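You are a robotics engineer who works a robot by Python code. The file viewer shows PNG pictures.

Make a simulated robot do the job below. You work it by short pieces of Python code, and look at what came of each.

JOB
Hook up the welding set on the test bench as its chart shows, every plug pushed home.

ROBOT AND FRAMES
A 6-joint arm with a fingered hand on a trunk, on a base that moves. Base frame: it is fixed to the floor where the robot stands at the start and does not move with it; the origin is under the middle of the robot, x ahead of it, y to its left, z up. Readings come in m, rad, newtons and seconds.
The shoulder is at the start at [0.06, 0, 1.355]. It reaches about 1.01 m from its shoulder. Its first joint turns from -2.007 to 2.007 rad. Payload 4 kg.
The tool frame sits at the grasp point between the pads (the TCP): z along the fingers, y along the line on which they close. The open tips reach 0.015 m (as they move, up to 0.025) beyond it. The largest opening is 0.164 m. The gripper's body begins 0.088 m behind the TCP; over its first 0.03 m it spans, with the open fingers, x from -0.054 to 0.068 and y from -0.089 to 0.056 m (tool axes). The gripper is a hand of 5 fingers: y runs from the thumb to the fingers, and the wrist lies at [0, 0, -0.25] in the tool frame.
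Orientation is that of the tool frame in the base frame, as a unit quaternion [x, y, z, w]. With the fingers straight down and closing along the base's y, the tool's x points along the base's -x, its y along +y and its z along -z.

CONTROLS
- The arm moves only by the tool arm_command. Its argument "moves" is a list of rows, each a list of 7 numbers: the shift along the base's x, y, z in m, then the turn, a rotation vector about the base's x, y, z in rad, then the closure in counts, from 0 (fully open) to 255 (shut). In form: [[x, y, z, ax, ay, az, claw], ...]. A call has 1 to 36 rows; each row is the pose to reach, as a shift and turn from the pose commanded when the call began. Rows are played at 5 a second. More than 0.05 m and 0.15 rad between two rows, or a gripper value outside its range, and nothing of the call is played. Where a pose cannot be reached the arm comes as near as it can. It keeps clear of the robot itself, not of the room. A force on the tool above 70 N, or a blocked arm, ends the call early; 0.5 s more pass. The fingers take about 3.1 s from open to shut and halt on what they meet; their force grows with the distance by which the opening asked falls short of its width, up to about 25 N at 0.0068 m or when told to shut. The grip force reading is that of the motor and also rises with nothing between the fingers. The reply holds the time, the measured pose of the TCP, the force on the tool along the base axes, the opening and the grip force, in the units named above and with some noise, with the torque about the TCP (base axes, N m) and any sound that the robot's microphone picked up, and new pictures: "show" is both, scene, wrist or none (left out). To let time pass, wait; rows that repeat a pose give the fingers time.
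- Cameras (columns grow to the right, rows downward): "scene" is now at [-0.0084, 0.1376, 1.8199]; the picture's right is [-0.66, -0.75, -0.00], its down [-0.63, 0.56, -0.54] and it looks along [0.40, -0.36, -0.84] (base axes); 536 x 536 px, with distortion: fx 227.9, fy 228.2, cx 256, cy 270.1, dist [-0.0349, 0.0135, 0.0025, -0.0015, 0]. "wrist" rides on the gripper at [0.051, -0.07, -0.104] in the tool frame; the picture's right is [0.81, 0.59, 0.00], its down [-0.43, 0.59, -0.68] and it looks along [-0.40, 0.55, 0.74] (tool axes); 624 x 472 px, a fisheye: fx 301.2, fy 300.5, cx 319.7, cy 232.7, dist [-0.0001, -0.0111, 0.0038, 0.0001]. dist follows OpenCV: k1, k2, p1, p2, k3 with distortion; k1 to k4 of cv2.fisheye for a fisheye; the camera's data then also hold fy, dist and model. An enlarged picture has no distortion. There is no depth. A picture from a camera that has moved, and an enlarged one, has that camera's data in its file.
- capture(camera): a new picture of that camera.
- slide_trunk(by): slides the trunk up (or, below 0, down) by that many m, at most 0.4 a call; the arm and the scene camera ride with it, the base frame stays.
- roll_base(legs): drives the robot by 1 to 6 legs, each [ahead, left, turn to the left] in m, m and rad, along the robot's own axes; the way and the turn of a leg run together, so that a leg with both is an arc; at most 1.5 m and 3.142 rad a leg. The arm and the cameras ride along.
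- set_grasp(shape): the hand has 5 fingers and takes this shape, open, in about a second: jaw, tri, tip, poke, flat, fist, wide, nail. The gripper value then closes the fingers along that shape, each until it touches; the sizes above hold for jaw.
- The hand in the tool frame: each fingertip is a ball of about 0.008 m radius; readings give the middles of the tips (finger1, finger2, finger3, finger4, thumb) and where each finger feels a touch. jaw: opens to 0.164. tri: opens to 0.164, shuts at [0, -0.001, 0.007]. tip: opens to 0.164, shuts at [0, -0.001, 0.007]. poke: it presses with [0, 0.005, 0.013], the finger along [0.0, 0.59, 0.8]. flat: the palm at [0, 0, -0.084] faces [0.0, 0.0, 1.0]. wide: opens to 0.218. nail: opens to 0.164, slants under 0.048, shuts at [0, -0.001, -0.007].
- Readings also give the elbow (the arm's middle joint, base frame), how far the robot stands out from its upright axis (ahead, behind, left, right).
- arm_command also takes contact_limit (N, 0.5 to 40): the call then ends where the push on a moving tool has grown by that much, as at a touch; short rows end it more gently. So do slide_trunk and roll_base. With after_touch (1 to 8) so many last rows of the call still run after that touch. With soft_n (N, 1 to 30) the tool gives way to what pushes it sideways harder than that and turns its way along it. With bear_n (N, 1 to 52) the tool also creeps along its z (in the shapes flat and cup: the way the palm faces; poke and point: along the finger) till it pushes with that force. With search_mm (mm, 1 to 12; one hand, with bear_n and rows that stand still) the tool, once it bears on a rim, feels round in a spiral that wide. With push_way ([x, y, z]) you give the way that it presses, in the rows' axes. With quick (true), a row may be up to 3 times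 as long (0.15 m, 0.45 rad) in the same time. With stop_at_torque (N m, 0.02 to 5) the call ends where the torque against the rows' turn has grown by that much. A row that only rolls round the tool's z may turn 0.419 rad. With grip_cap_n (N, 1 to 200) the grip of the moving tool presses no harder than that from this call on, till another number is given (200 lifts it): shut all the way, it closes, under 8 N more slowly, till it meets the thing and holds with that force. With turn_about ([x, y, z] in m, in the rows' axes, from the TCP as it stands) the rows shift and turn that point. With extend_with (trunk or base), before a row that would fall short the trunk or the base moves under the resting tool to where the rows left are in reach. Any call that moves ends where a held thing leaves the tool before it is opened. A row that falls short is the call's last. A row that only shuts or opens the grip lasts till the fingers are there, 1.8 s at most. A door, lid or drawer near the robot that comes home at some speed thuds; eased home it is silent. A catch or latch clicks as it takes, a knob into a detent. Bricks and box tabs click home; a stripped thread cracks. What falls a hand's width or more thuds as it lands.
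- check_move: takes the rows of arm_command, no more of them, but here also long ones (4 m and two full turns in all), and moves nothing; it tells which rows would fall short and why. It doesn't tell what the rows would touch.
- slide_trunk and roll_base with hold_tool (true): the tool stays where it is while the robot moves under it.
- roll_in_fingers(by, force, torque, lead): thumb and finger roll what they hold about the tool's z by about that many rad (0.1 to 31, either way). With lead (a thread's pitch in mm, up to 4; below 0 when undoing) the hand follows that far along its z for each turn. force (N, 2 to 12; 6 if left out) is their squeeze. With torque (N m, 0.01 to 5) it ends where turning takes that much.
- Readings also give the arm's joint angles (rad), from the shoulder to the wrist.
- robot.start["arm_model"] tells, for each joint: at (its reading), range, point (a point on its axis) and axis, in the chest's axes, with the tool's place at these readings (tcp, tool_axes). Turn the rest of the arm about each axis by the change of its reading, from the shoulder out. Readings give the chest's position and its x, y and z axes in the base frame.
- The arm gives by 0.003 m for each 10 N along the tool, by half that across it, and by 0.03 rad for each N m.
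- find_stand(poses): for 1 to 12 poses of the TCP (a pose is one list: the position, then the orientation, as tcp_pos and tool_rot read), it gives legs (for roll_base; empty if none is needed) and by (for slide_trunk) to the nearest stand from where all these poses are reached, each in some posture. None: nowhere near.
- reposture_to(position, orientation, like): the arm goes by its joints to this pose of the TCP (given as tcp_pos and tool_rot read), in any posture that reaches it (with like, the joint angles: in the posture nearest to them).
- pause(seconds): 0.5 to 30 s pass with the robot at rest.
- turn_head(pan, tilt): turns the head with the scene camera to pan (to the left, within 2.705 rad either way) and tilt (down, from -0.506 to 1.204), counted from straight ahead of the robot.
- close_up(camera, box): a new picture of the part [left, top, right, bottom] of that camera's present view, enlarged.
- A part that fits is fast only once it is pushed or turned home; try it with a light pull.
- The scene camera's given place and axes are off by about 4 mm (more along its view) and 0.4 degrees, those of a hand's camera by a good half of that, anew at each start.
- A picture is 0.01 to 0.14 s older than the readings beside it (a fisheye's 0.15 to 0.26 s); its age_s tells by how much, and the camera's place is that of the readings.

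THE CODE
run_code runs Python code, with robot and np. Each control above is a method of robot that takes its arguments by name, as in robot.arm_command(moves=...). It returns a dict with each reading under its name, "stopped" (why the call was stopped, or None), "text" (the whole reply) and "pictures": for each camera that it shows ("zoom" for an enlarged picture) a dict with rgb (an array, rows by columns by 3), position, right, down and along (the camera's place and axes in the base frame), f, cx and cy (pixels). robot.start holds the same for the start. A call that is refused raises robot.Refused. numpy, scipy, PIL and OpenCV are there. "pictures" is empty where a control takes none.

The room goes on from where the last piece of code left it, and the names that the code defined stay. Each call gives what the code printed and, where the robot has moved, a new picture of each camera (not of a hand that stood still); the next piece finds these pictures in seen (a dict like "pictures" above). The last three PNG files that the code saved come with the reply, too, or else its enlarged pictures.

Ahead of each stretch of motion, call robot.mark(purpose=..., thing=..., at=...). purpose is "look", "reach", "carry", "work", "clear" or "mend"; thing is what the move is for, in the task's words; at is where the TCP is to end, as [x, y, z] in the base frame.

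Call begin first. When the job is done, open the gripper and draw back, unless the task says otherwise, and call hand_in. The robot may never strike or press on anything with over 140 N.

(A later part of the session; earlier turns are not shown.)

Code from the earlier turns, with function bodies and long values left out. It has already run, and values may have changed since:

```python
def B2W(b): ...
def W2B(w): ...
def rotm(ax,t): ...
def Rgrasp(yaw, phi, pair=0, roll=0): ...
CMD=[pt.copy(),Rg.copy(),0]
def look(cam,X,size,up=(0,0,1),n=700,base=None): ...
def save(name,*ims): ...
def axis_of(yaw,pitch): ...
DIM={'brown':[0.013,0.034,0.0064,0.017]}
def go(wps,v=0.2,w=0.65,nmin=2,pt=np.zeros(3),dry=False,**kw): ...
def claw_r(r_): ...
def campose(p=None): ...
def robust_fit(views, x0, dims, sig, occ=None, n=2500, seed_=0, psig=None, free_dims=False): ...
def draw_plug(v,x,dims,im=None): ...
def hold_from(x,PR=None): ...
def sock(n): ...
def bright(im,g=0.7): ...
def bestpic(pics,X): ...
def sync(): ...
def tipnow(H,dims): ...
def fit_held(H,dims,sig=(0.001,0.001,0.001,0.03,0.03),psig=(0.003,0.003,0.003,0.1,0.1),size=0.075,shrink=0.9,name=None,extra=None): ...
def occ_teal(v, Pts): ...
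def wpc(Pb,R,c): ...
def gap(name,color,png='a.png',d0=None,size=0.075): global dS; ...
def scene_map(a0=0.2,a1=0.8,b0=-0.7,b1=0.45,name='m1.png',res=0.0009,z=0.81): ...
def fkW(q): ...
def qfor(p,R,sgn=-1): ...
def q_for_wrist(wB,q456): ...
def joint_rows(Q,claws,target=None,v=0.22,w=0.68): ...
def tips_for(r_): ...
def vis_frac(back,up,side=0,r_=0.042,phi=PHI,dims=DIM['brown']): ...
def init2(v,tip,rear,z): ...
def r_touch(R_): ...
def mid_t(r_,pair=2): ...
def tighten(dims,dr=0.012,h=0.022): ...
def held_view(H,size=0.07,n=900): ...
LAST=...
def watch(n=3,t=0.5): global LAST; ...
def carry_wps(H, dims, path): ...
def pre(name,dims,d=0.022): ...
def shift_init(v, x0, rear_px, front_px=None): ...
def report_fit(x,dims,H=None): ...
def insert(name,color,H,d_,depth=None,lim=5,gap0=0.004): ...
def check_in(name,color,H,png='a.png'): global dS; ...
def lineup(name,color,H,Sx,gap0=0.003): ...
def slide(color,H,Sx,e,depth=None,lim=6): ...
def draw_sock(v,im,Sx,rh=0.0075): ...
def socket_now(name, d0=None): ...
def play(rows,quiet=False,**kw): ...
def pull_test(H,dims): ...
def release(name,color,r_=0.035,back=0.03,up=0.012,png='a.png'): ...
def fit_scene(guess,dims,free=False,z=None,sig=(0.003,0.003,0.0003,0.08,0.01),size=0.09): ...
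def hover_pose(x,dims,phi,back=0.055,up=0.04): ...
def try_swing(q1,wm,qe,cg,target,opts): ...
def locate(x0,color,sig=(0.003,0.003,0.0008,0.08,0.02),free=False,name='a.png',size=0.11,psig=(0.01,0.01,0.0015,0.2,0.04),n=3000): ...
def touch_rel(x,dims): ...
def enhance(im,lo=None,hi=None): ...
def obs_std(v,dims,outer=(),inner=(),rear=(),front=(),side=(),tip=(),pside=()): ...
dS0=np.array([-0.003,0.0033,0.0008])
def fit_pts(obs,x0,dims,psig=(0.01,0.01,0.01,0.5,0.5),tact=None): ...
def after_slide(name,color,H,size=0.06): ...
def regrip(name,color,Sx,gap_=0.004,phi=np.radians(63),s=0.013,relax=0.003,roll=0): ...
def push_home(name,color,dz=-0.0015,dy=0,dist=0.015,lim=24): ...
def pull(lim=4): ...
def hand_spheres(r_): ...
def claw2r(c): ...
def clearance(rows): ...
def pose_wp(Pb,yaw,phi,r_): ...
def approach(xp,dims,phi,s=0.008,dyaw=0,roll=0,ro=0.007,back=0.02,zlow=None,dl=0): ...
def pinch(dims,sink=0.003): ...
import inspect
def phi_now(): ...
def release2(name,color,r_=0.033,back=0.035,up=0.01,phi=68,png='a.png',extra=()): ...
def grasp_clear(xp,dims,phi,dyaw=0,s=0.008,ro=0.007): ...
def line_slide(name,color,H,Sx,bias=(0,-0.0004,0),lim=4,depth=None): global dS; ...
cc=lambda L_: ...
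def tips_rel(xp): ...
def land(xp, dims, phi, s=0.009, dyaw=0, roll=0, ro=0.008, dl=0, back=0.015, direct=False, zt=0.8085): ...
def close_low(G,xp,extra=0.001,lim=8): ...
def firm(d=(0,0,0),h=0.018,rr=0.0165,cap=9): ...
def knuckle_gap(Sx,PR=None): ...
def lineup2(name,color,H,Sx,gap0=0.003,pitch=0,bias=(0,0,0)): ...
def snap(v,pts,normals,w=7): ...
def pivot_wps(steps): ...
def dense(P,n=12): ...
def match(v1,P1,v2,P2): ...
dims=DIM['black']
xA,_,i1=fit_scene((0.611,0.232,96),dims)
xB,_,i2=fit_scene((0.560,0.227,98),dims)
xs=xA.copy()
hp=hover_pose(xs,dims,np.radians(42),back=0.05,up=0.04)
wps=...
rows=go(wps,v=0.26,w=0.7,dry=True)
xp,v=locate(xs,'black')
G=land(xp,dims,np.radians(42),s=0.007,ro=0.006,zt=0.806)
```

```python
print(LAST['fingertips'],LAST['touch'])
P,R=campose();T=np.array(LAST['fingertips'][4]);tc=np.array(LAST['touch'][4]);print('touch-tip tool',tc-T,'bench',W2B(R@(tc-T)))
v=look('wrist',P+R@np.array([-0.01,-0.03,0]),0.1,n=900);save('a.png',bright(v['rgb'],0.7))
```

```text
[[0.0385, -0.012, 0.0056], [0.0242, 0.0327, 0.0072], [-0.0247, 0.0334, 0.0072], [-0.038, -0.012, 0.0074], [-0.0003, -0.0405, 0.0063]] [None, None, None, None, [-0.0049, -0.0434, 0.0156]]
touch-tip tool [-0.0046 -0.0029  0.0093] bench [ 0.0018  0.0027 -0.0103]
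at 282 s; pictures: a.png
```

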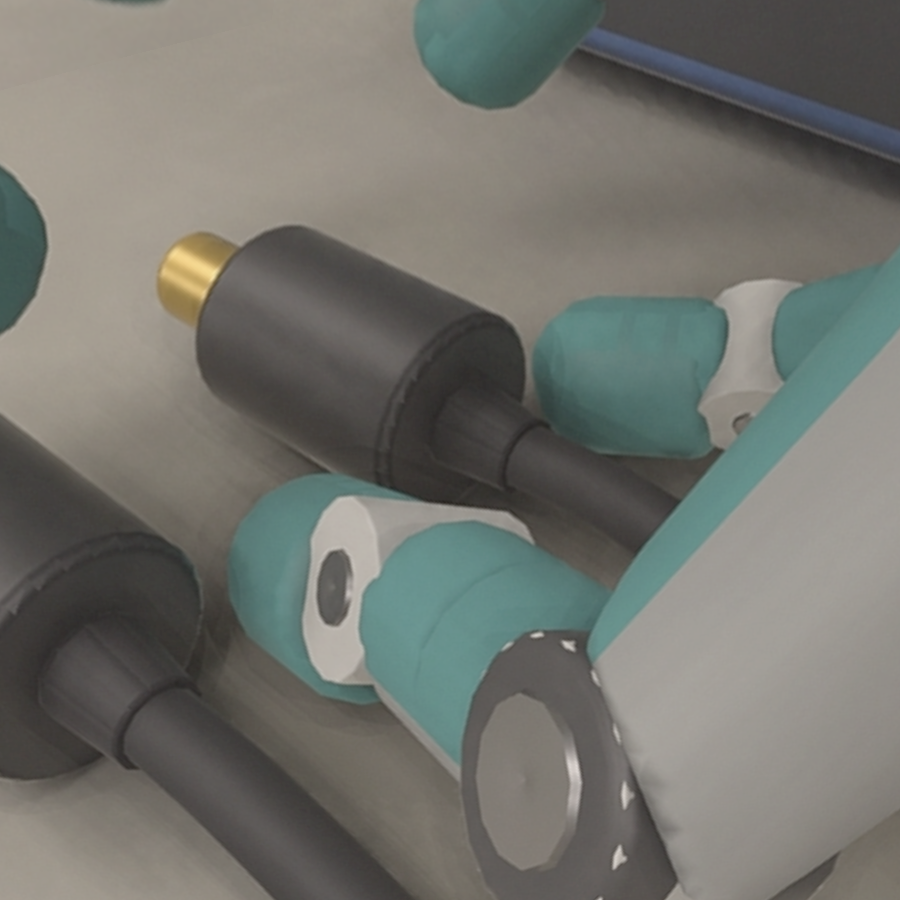

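```python
def close_sink(G,xp,rend,rc,cap,extra=0.001,n=5,zt=None):
    # close toward claw_r(rc); sink so that tips at radius rend stay on the bench
    R=G['R'];T=np.array(LAST['fingertips']);r0=np.hypot(T[3:,0],T[3:,1]).mean();sync()
    dz=-(W2B(R@(mid_t(rend)-mid_t(r0)))[2]+extra);c0=CMD[2];c1=claw_r(rc)
    ks=np.linspace(0,1,n+1)[1:]
    r=play([[0,0,dz*k,0,0,0,round(c0+(c1-c0)*min(1,k*1.15))] for k in ks],grip_cap_n=cap,quiet=True)
    watch(1);tips_rel(xp)
close_sink(G,xp,0.030,0.021,6)
H=hold_from(xp);v,x0=held_view(H,size=0.09,n=900);save('a.png',draw_plug(v,x0,dims,enhance(v['rgb'])));touch_rel(x0,dims)
```

```text
w 0.0391 ff 3.3 F [-0.3, 0.07, -0.22] r [17.1 17.5 16.6 29.6 28.6] z [4.5 3.6 1.9 6.1 5.9] ang4 191 touch [0, 0, 0, 1, 1]
tips (s,l,z) [[6.7, -22.1, 811.1], [5.2, 14.1, 809.8]] r [17.1 17.5 16.6 29.6 28.6] F [0.0, 0.2, 0.2] touch z [None, None, None, np.float64(812.1), np.float64(810.9)]
tips (s,l,u) [[26.0, 14.2, 18.2], [34.2, -2.4, 26.9], [23.7, -17.8, 19.8], [6.7, -22.1, -1.2], [5.2, 14.1, -2.4]]
touch (s,l,u) [None, None, None, [5.9, -16.0, -0.2], [6.0, 9.4, -1.4]]
at 284 s; pictures: scene, wrist, a.png
```

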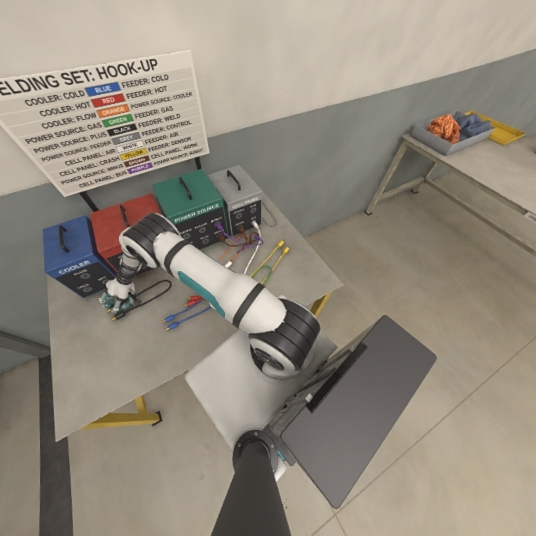

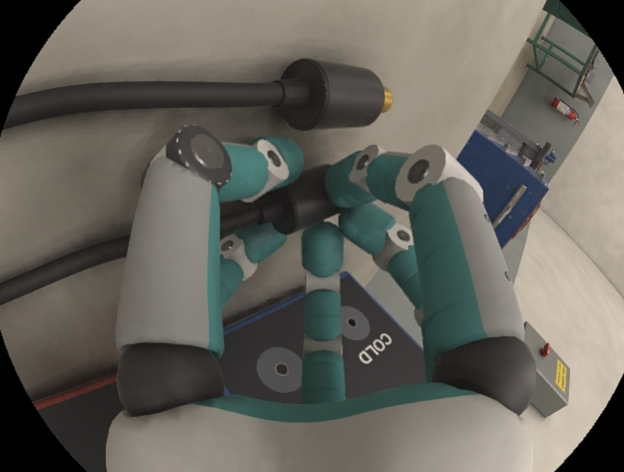

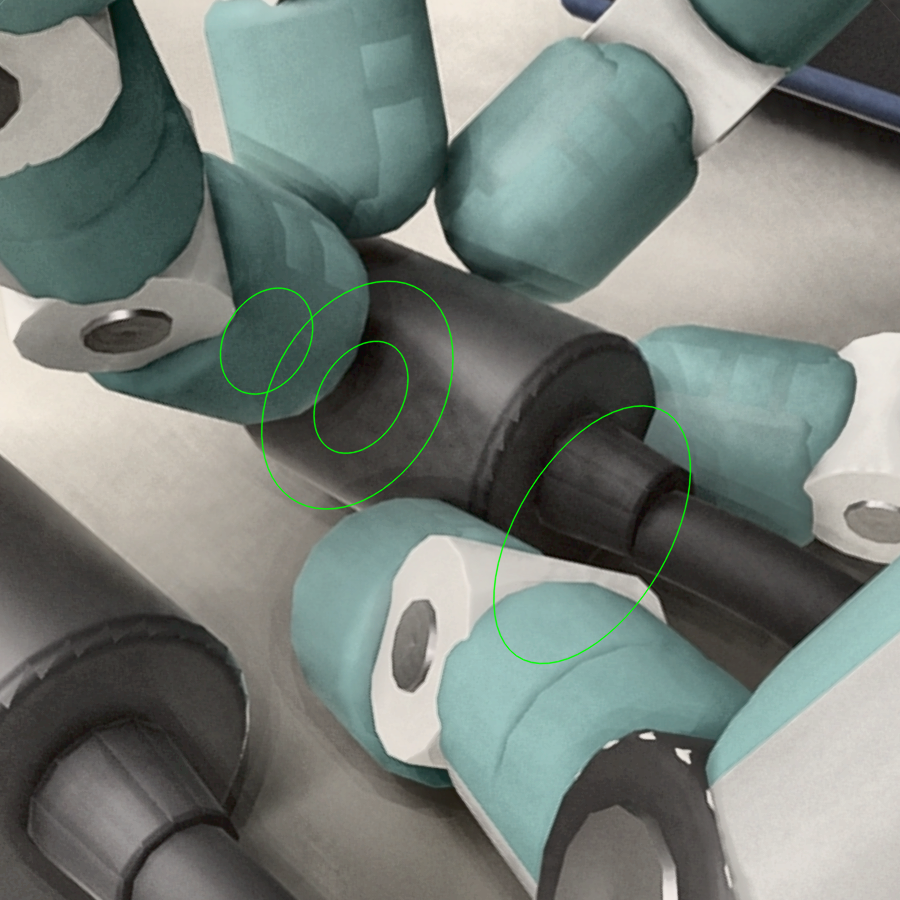

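```python
obs=obs_std(v,dims,outer=[(470,490),(487,430),(520,380),(560,348),(595,333)],inner=[(485,505),(500,440),(535,388),(575,356)],rear=[(625,338),(645,358),(655,395)],front=[(245,427),(258,447),(365,238)],side=[(400,245),(470,275),(580,320),(300,478),(355,508)])
xi=shift_init(v,x0,(560,465),(335,350))
xa=fit_pts(obs,xi,dims);report_fit(xa,dims)
xm=fit_pts(obs,xi,dims,tact=(-0.0018,0.0005));H=report_fit(xm,dims);touch_rel(xm,dims)
save('a.png',draw_plug(v,xm,dims,enhance(v['rgb'])))
```

```text
rms 1.01 sd [0.0003 0.0004 0.0003 0.0074 0.0064]
plug [0.6097 0.2195 0.8171] [99.5831 -1.1821] tips s [22.2 29.4 18.2  1.4  1.9] radial [19.6 22.9 23.5 22.1 16.6] phi_eff 43
rms 1.07 sd [0.0003 0.0004 0.0003 0.0069 0.0061]
plug [0.61   0.2197 0.8169] [99.7456 -1.1649] tips s [22.  29.1 17.9  1.1  1.7] radial [19.9 23.  23.5 21.8 16.8] phi_eff 43
tips (s,l,u) [[22.0, 14.2, 14.0], [29.1, -2.8, 22.8], [17.9, -17.7, 15.5], [1.1, -21.0, -5.8], [1.7, 15.2, -7.1]]
touch (s,l,u) [None, None, None, [0.6, -14.8, -4.8], [2.2, 10.5, -6.0]]
at 284 s; pictures: a.png
```

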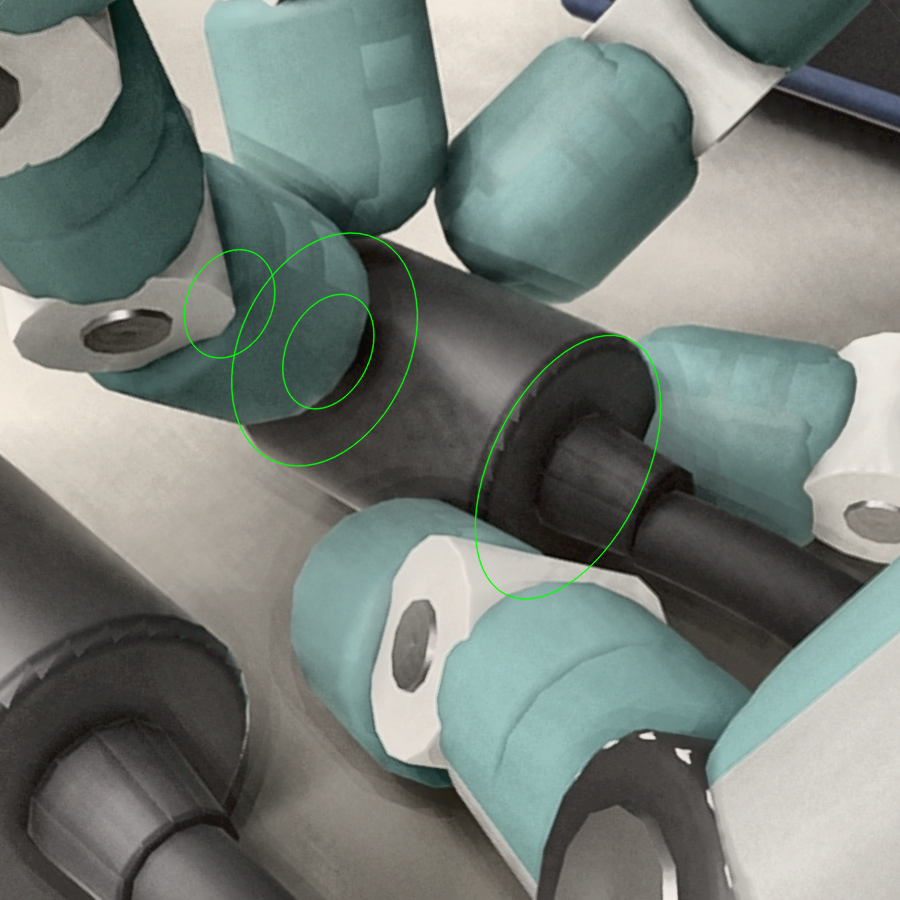

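```python
src=inspect.getsource(land).replace('(r0-(rt-0.004))','(r0-rt)');exec(src)
sync();f_=W2B(axis_of(xm[3],0));R=Rgrasp(np.radians(98),np.radians(45),2);r0=0.0385
M=np.r_[xm[:2],0.8085]+(0.009-0.809*(r0-0.034)*0.707)*f_+0.0015*np.array([f_[1],-f_[0],0])
go([(CMD[0]+B2W([0,0,0.002]),CMD[1],claw_r(0.036)),(B2W(M)-R@mid_t(r0),R,claw_r(r0))],v=0.025,w=0.2,quiet=True,grip_cap_n=4);watch(1)
xp,v=locate(np.r_[xm[:2],0.8125,xm[3],0],'black',sig=(0.002,0.002,0.0005,0.05,0.02),size=0.09);tips_rel(xp)
```

```text
w 0.0594 ff 0.1 F [-0.14, -0.21, 0.93] r [32.4 32.  31.8 34.7 34.7] z [5.6 4.5 3.9 5.  5.7] ang4 198 touch []
n 52 med err mm 0.03
black [0.6098 0.2197 0.8149] [98.1087  0.2193] [0.013  0.034  0.0064 0.017 ]
tips (s,l,z) [[6.8, -20.5, 813.3], [7.4, 20.1, 812.8]] r [32.4 32.  31.8 34.7 34.7] F [-0.1, 0.4, 0.7] touch z []
at 286 s; pictures: scene, wrist, a.png
```

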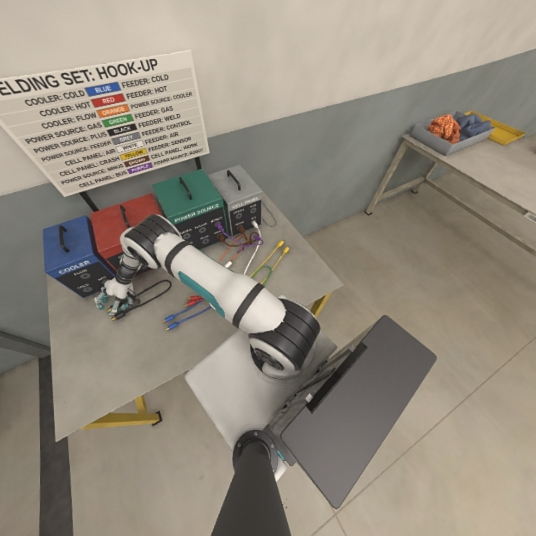

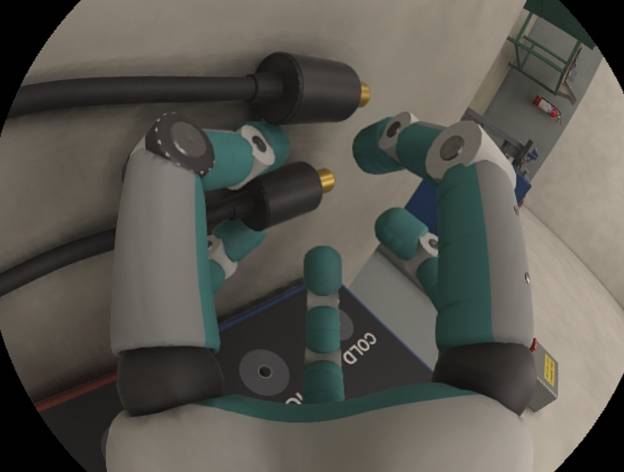

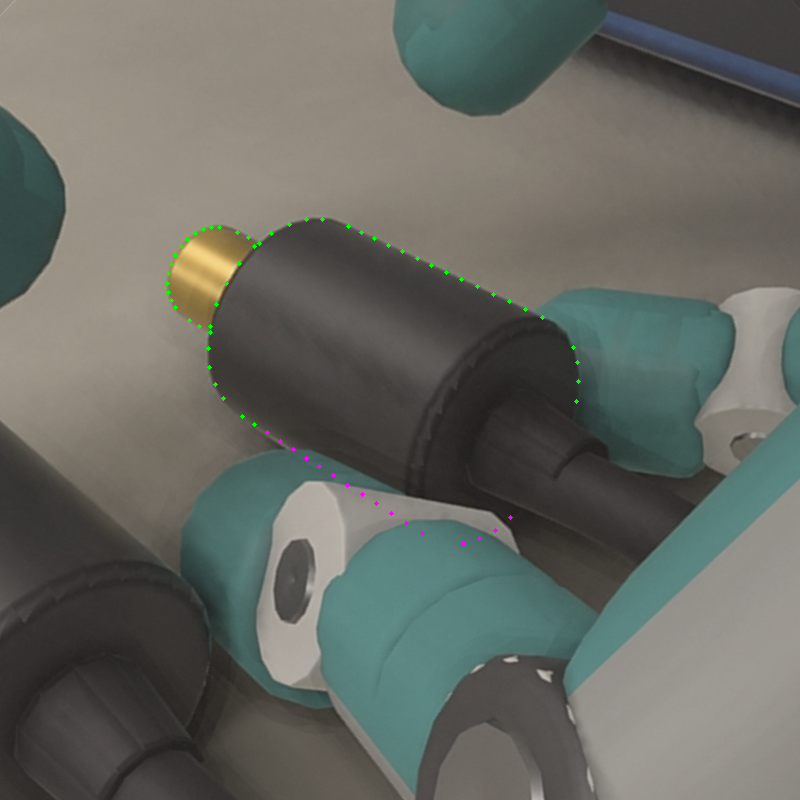

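```python
G=dict(R=CMD[1].copy())
close_sink(G,xp,0.029,0.020,6,extra=0.003)
H=hold_from(xp);v,x0=held_view(H,size=0.09,n=900);save('a.png',draw_plug(v,x0,dims,enhance(v['rgb'])));touch_rel(x0,dims)
```

```text
w 0.0443 ff 5.8 F [-0.37, -0.04, 0.97] r [21.3 22.1 22.5 28.5 29.2] z [3.7 2.8 3.7 6.1 6.2] ang4 191 touch [0, 0, 0, 1, 1]
tips (s,l,z) [[12.3, -21.1, 812.3], [10.5, 15.4, 810.2]] r [21.3 22.1 22.5 28.5 29.2] F [-1.5, -0.8, 0.8] touch z [None, None, None, np.float64(812.8), np.float64(811.9)]
tips (s,l,u) [[30.2, 18.5, 18.4], [40.4, -1.8, 30.0], [30.3, -23.2, 18.7], [12.3, -21.1, -2.6], [10.4, 15.4, -4.8]]
touch (s,l,u) [None, None, None, [11.7, -15.5, -2.1], [10.6, 9.4, -3.0]]
at 288 s; pictures: scene, wrist, a.png
```

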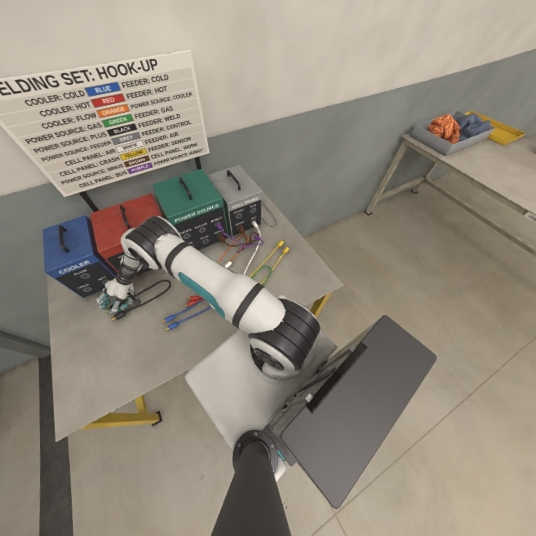

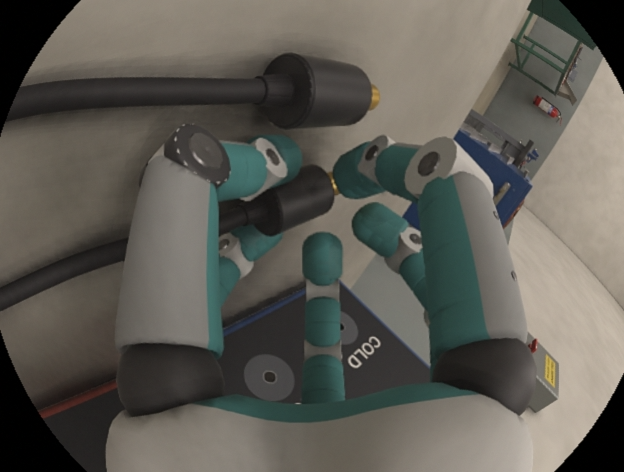

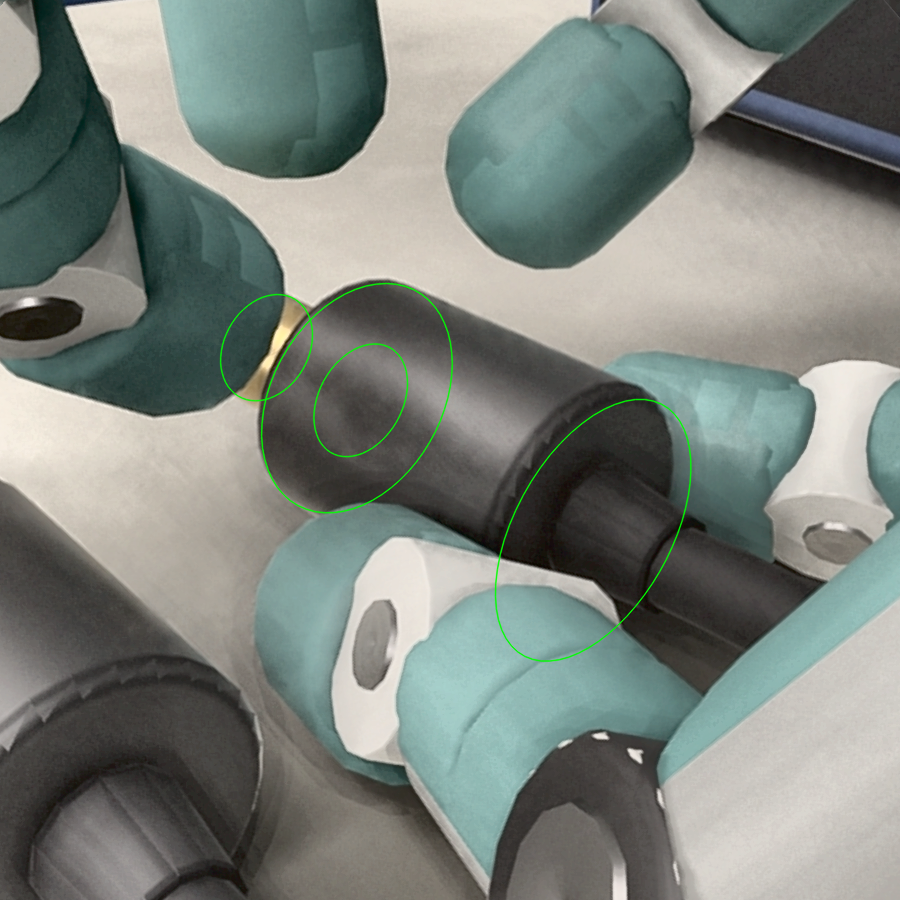

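```python
robot.mark(purpose='carry',thing='black plug to POWER SOURCE PLUS socket',at=B2W(pre('ps_plus',dims,0.018)).tolist())
sync();c=claw_r(0.017)
play([[0,0,-0.001,0,0,0,c],[0,0,-0.002,0,0,0,c],[0,0,-0.002,0,0,0,c],[0,0,0.001,0,0,0,c],[0,0,0.005,0,0,0,c]],grip_cap_n=10,quiet=True);watch(2)
v,x0=held_view(H,size=0.09,n=900);save('a.png',draw_plug(v,x0,dims,enhance(v['rgb'])))
```

```text
w 0.044 ff 10.3 F [0.15, -0.64, -0.06] r [16.2 16.6 17.5 26.8 28.7] z [0.8 1.6 0.3 6.  4.7] ang4 191 touch [0, 0, 0, 1, 1]
w 0.044 ff 9.9 F [0.07, -0.27, 0.01] r [16.2 16.6 17.5 26.8 28.7] z [0.8 1.6 0.3 6.  4.7] ang4 191 touch [0, 0, 0, 1, 1]
at 291 s; pictures: scene, wrist, a.png
```

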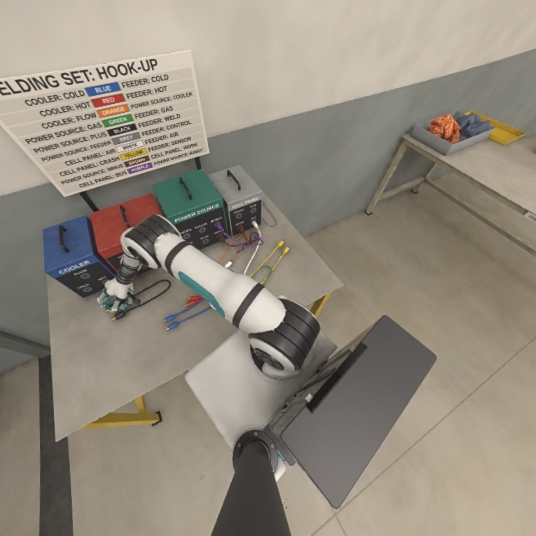

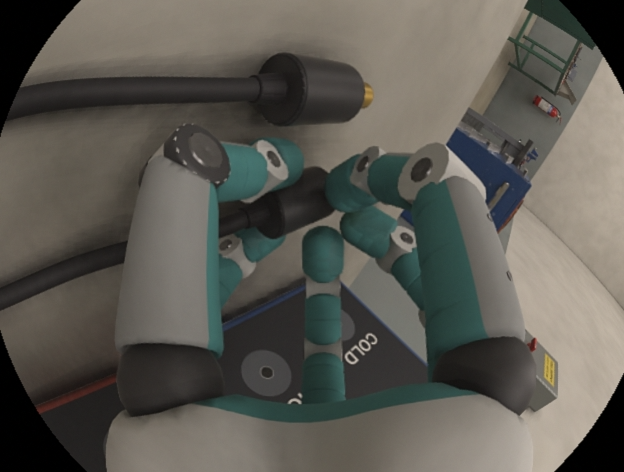

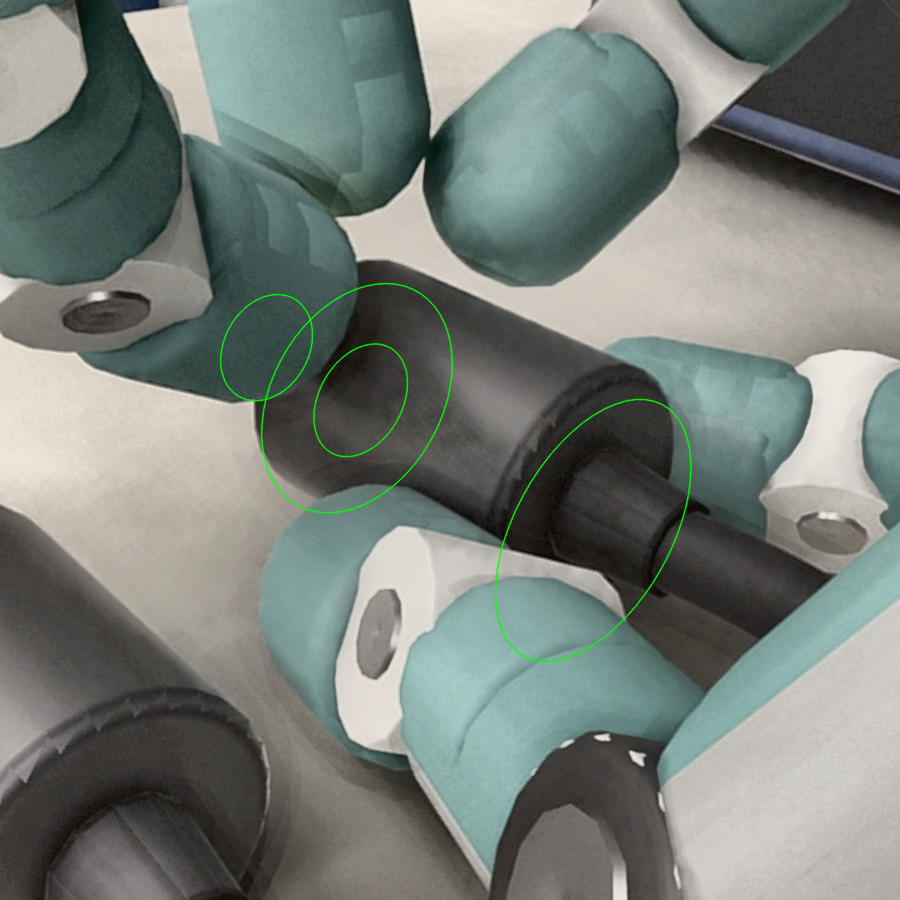

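```python
xi=shift_init(v,x0,(578,497),(350,378));xm,_,im=robust_fit([v],xi,dims,(0.001,0.001,0.001,0.03,0.03),occ=occ_teal,psig=(0.002,0.002,0.002,0.1,0.1),n=1500);H=report_fit(xm,dims);touch_rel(xm,dims)
sync();c=claw_r(0.014)
play([[0,0,0.002,0,0,0,c],[0,0,0.004,0,0,0,c],[0,0,0.006,0,0,0,c]],grip_cap_n=14,quiet=True);watch(2)
v,x0=held_view(H,size=0.09,n=900);save('a.png',bright(im[0],0.7),draw_plug(v,x0,dims,enhance(v['rgb'])))
```

```text
n 25 med err mm 0.02
plug [0.6096 0.2205 0.8199] [99.2962  0.7311] tips s [25.5 33.8 24.7 10.5  7.8] radial [22.  24.7 25.5 19.9 16.5] phi_eff 44
tips (s,l,u) [[25.5, 13.7, 17.2], [33.8, -1.8, 24.6], [24.7, -18.1, 18.0], [10.5, -19.5, -3.9], [7.8, 15.5, -5.6]]
touch (s,l,u) [None, None, None, [9.6, -15.3, -3.8], [8.4, 9.8, -3.6]]
w 0.0435 ff 14.1 F [0.1, -0.19, -0.57] r [12.5 12.4 14.1 27.1 27.4] z [-2.1 -1.1 -1.3  3.9  5.1] ang4 190 touch [0, 0, 1, 1, 1]
w 0.0434 ff 14.1 F [-0.09, -0.17, -0.74] r [11.7 12.4 13.5 27.1 27.4] z [-1.9 -1.1 -0.3  3.9  5.1] ang4 190 touch [0, 0, 1, 1, 1]
at 293 s; pictures: scene, wrist, a.png
```

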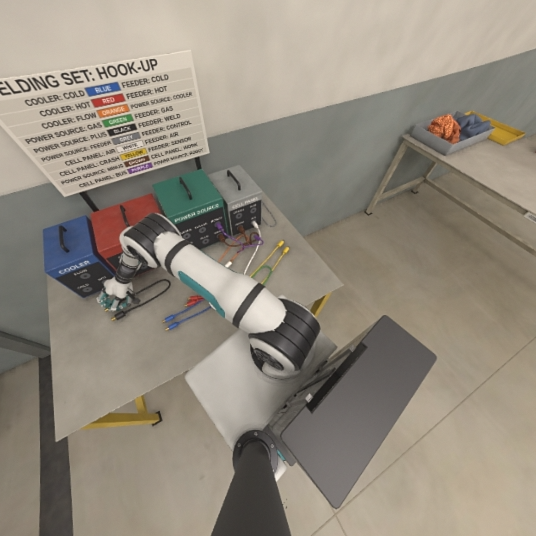

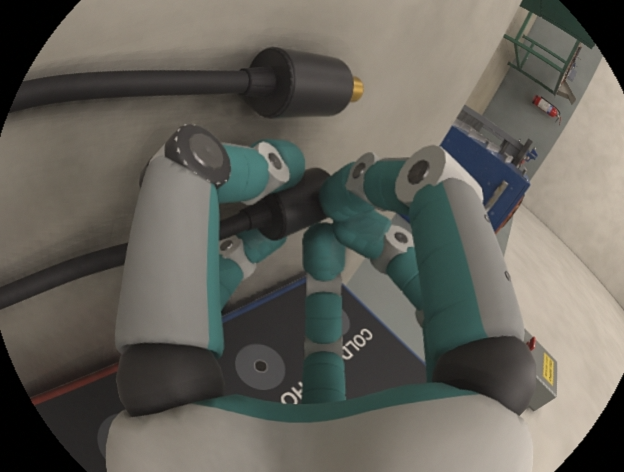

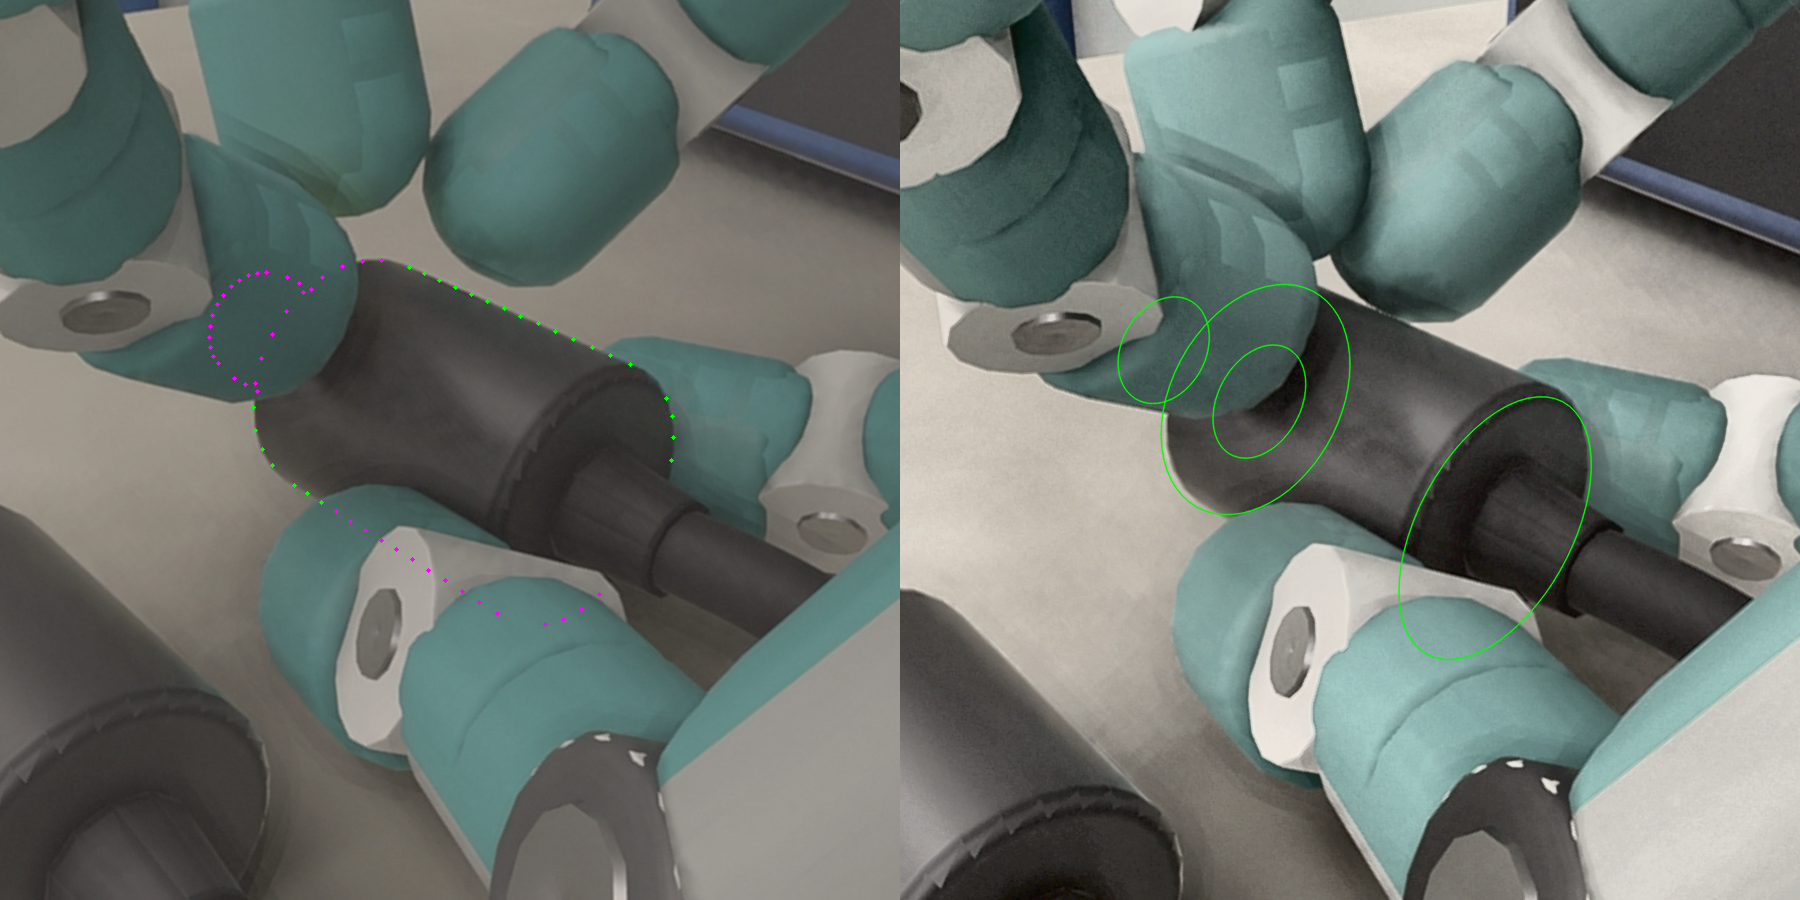

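```python
touch_rel(x0,dims)
c=claw_r(0.0215)
play([[0,0,-0.001,0,0,0,c],[0,0,-0.003,0,0,0,c]],grip_cap_n=4,quiet=True)
wps,pt=pivot_wps([((0,0,0),6,None),((0,0,0.001),13,None)])
yaw_=x0[3]
def pivot_wps(steps,yaw=0):
    sync();T=np.array(LAST['fingertips']);pt=0.5*(T[3]+T[4]);M=CMD[0]+CMD[1]@pt;ax=B2W([np.sin(yaw),-np.cos(yaw),0]);R0=CMD[1].copy();out=[]
    for d,deg,c in steps:
        R=rotm(ax,np.radians(deg))@R0;out.append((M+B2W(d)-R@pt,R,CMD[2] if c is None else c))
    return out,pt
wps,pt=pivot_wps([((0,0,0),6,None),((0,0,0.001),13,None)],yaw_)
go(wps,v=0.02,w=0.25,pt=pt,quiet=True);watch(2)
v,x0=held_view(H,size=0.09,n=900);save('a.png',draw_plug(v,x0,dims,enhance(v['rgb'])));print(np.degrees(x0[3:]))
```

```text
tips (s,l,u) [[22.0, 9.8, 17.7], [28.9, -2.6, 23.6], [23.7, -14.2, 17.8], [9.1, -20.1, -2.3], [8.9, 14.8, -5.1]]
touch (s,l,u) [None, None, [24.5, -9.2, 13.2], [9.7, -16.5, -1.5], [9.2, 10.1, -2.7]]
w 0.0457 ff 3.7 F [0.03, 0.0, -0.72] r [24.8 25.  25.1 30.3 30.3] z [3.7 4.3 4.  5.9 6.1] ang4 195 touch [0, 0, 0, 1, 1]
w 0.0457 ff 4.5 F [0.34, -0.25, -0.3] r [24.8 25.  25.1 30.3 30.3] z [3.7 4.3 4.  5.9 6.1] ang4 195 touch [0, 0, 0, 1, 1]
[99.379  13.7688]
at 296 s; pictures: scene, wrist, a.png
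```

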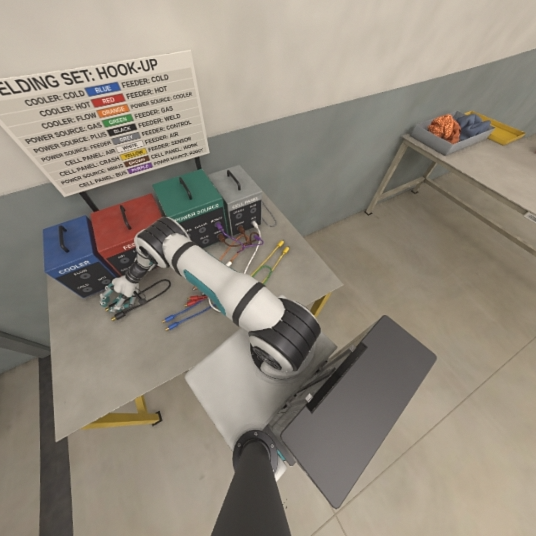

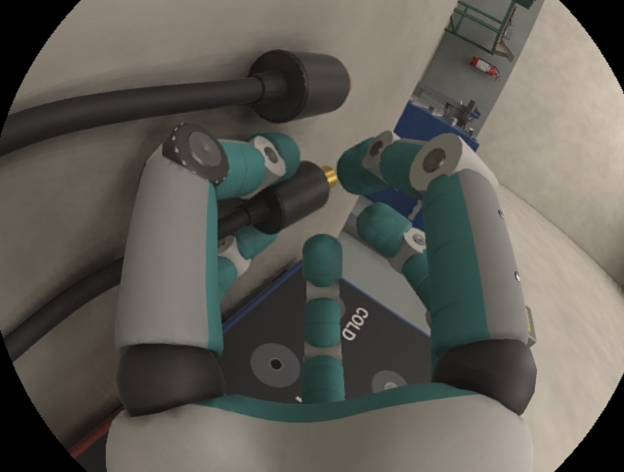

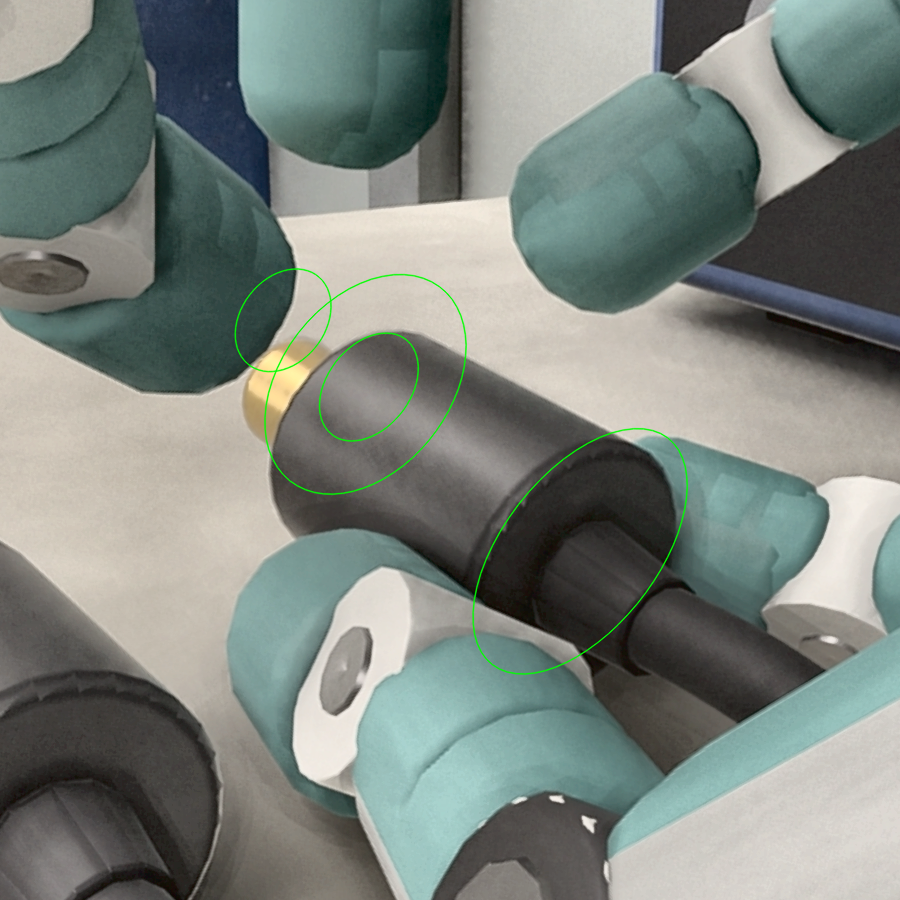

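```python
xi=shift_init(v,x0,(570,568),(372,440));xm,_,im=robust_fit([v],xi,dims,(0.0015,0.0015,0.0015,0.04,0.05),occ=occ_teal,psig=(0.004,0.004,0.004,0.2,0.2),n=2000);H=report_fit(xm,dims);touch_rel(xm,dims);save('a.png',bright(im[0],0.7))
```

```text
n 41 med err mm 0.03
plug [0.61   0.22   0.8197] [98.0105  6.3068] tips s [26.4 37.4 26.2  8.6  8.2] radial [32.1 36.1 33.6 20.5 17.1] phi_eff 52
tips (s,l,u) [[26.4, 22.2, 23.3], [37.4, -1.1, 36.0], [26.2, -25.3, 22.1], [8.6, -20.2, -3.3], [8.2, 16.7, -3.9]]
touch (s,l,u) [None, None, None, [8.9, -14.7, -1.8], [7.8, 11.6, -2.3]]
at 296 s; pictures: a.png
```

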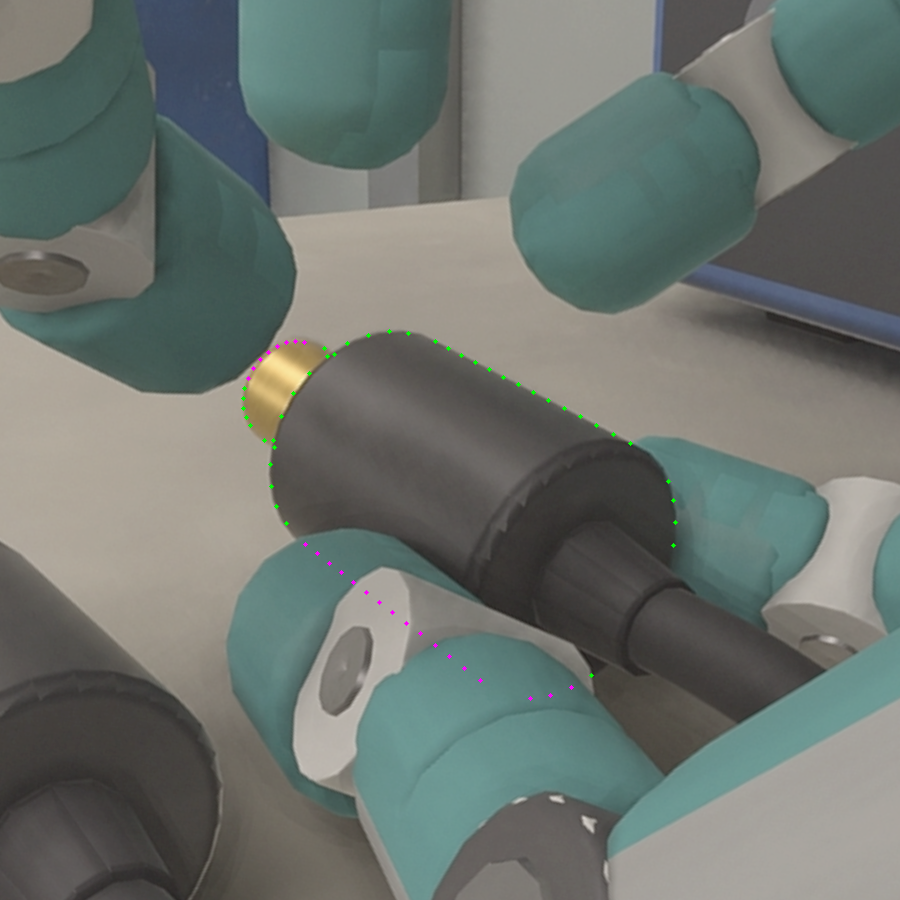

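```python
firm((0,-0.004,0),0.008,rr=0.017,cap=11)
wps=carry_wps(H,dims,[((0.61,0.12,0.845),86,2),((0.612,-0.02,0.86),62,0),((0.622,-0.15,0.865),25,0),(pre('ps_plus',dims,0.018),0,0)])
rows=go(wps,v=0.16,w=0.55,pt=H[0],dry=True);print(clearance(rows).min(0))
go(wps,v=0.16,w=0.55,pt=H[0],quiet=True);watch(1)
v,x0=held_view(H,size=0.075,n=1000);save('a.png',draw_plug(v,x0,dims,enhance(v['rgb'])))
L=scene_map(0.3,0.8,-0.5,0.4)
```

```text
rows 19 maxerr 8.277719998918827e-06 margins [1.7102 1.2063 0.4368 1.1569 0.4471 1.6544] min|q6| 0.7781917338186336 end [ 0.2444  0.9225  2.0921 -0.035  -0.7802  0.6373]
[0.0169 0.0137]
w 0.041 ff 11.2 F [0.2, 0.05, -0.84] r [13.7 13.2 13.6 25.9 26.8] z [-0.4 -0.7  0.5  4.8  5. ] ang4 189 touch [0, 0, 0, 1, 1]
at 303 s; pictures: scene, wrist, a.png, m1.png
```

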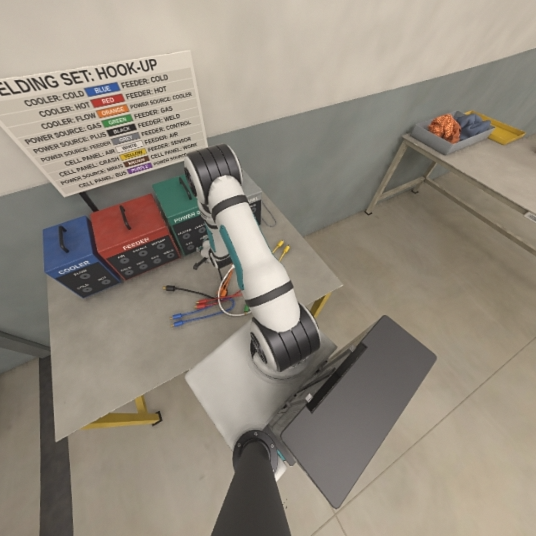

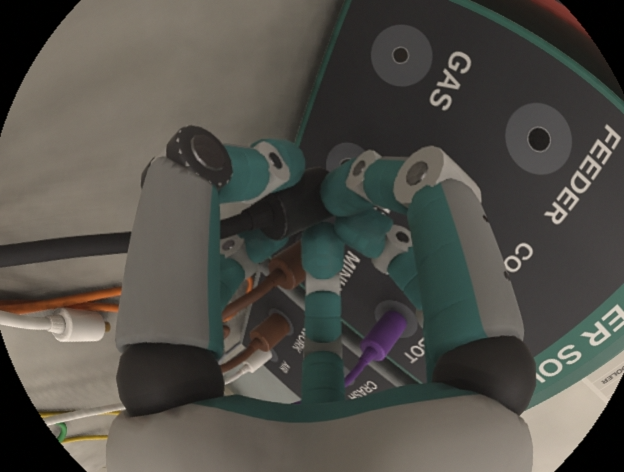

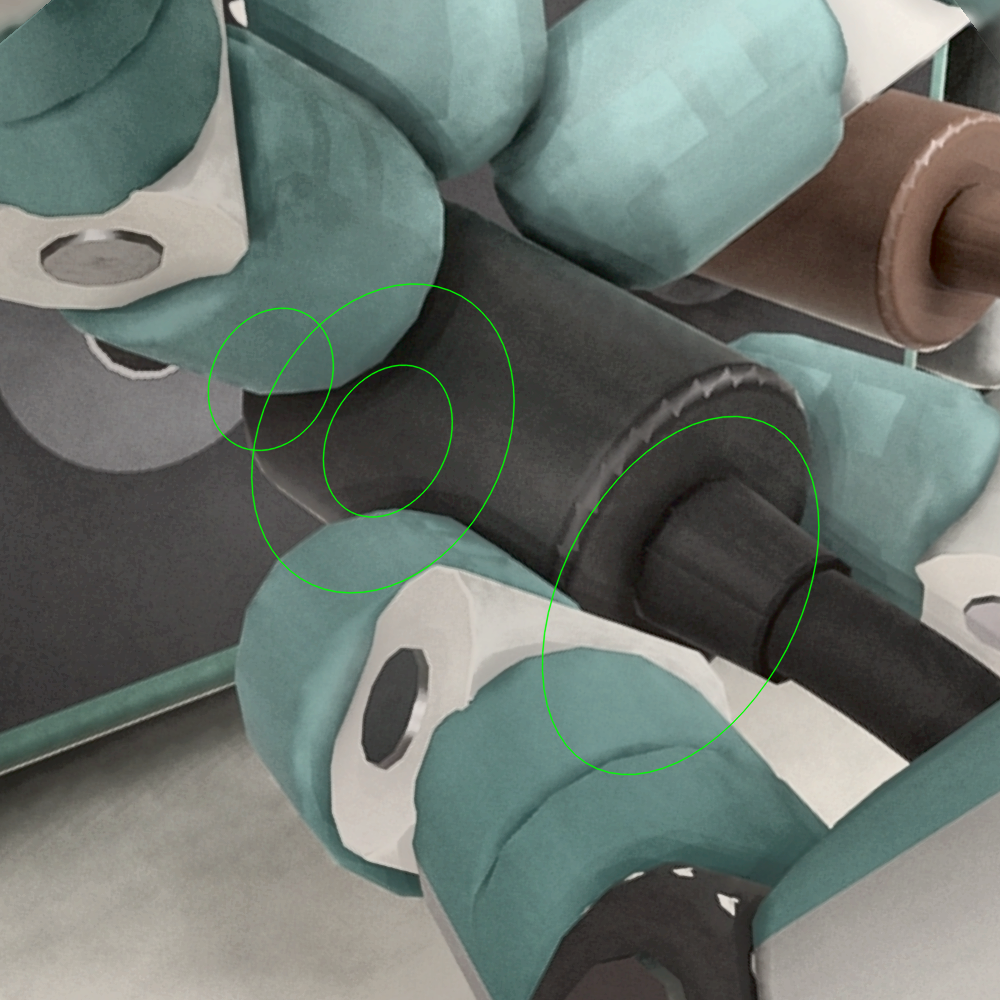

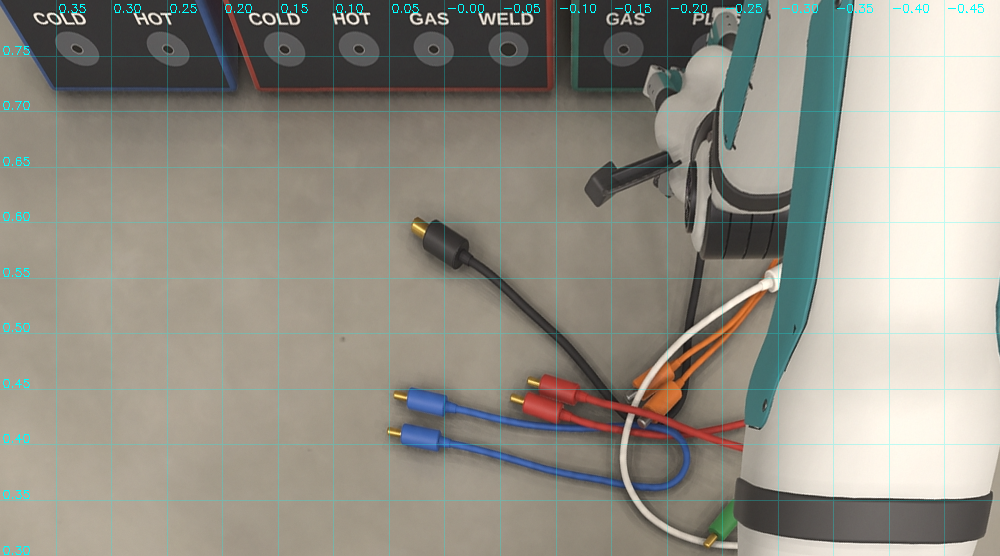

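```python
st=snap(v,[(455,205),(490,221),(665,307),(715,337)],(0.47,-0.88));sb=snap(v,[(290,497),(315,515)],(-0.6,0.8))
fr=snap(v,[(243,402),(246,435),(258,463)],[(-1,0),(-0.97,0.2),(-0.85,0.5)]);re=snap(v,[(765,367),(795,392),(810,440),(806,495)],[(0.3,-1),(0.8,-0.6),(1,-0.1),(1,0.15)])
obs=obs_std(v,dims,outer=[(557,555),(575,495),(610,440),(660,395),(720,367)],inner=[(577,575),(590,515),(625,455),(675,410),(735,383)],rear=re,front=fr,side=st+sb)
xi=shift_init(v,x0,(680,540),(375,350))
xa=fit_pts(obs,xi,dims);report_fit(xa,dims)
xm=fit_pts(obs,xi,dims,tact=(-0.0018,0.0004));H=report_fit(xm,dims);touch_rel(xm,dims)
for x_ in (xa,xm):print('tip',x_[:3]+(dims[1]+dims[3])*W2B(axis_of(*x_[3:])))
Sx=socket_now('ps_plus',dS0);print(Sx,knuckle_gap(Sx))
save('a.png',draw_sock(v,draw_plug(v,xm,dims,enhance(v['rgb'])),Sx,0.0072))
```

```text
rms 1.38 sd [0.0004 0.0004 0.0002 0.007  0.0057]
plug [ 0.642  -0.2294  0.8594] [3.3966 7.2792] tips s [23.2 28.5 22.1  8.9  8.5] radial [19.9 22.9 21.3 19.4 15.9] phi_eff 44
rms 1.35 sd [0.0003 0.0003 0.0002 0.0065 0.0057]
plug [ 0.6421 -0.2294  0.8594] [3.4006 7.2784] tips s [23.2 28.4 22.1  8.9  8.5] radial [19.9 22.9 21.3 19.4 15.9] phi_eff 44
tips (s,l,u) [[23.2, 11.5, 16.3], [28.4, -2.4, 22.7], [22.1, -14.4, 15.6], [8.9, -19.2, -3.1], [8.5, 14.8, -6.0]]
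touch (s,l,u) [None, None, None, [9.0, -14.0, -3.2], [8.4, 10.6, -3.6]]
tip [ 0.6925 -0.2264  0.8659]
tip [ 0.6926 -0.2264  0.8659]
rings shift [-0.0022  0.0033  0.0013] {'ps_gas': (72, 0.1), 'ps_plus': (30, 0.16), 'ps_feeder': (72, 0.11), 'ps_robot': (54, 0.06)}
own ring [-0.0022  0.0036  0.0013] [(30, 0.03)]
[ 0.7148 -0.2299  0.8563] [41.  33.8 40.5 50.9 53. ]
at 303 s; pictures: a.png
```

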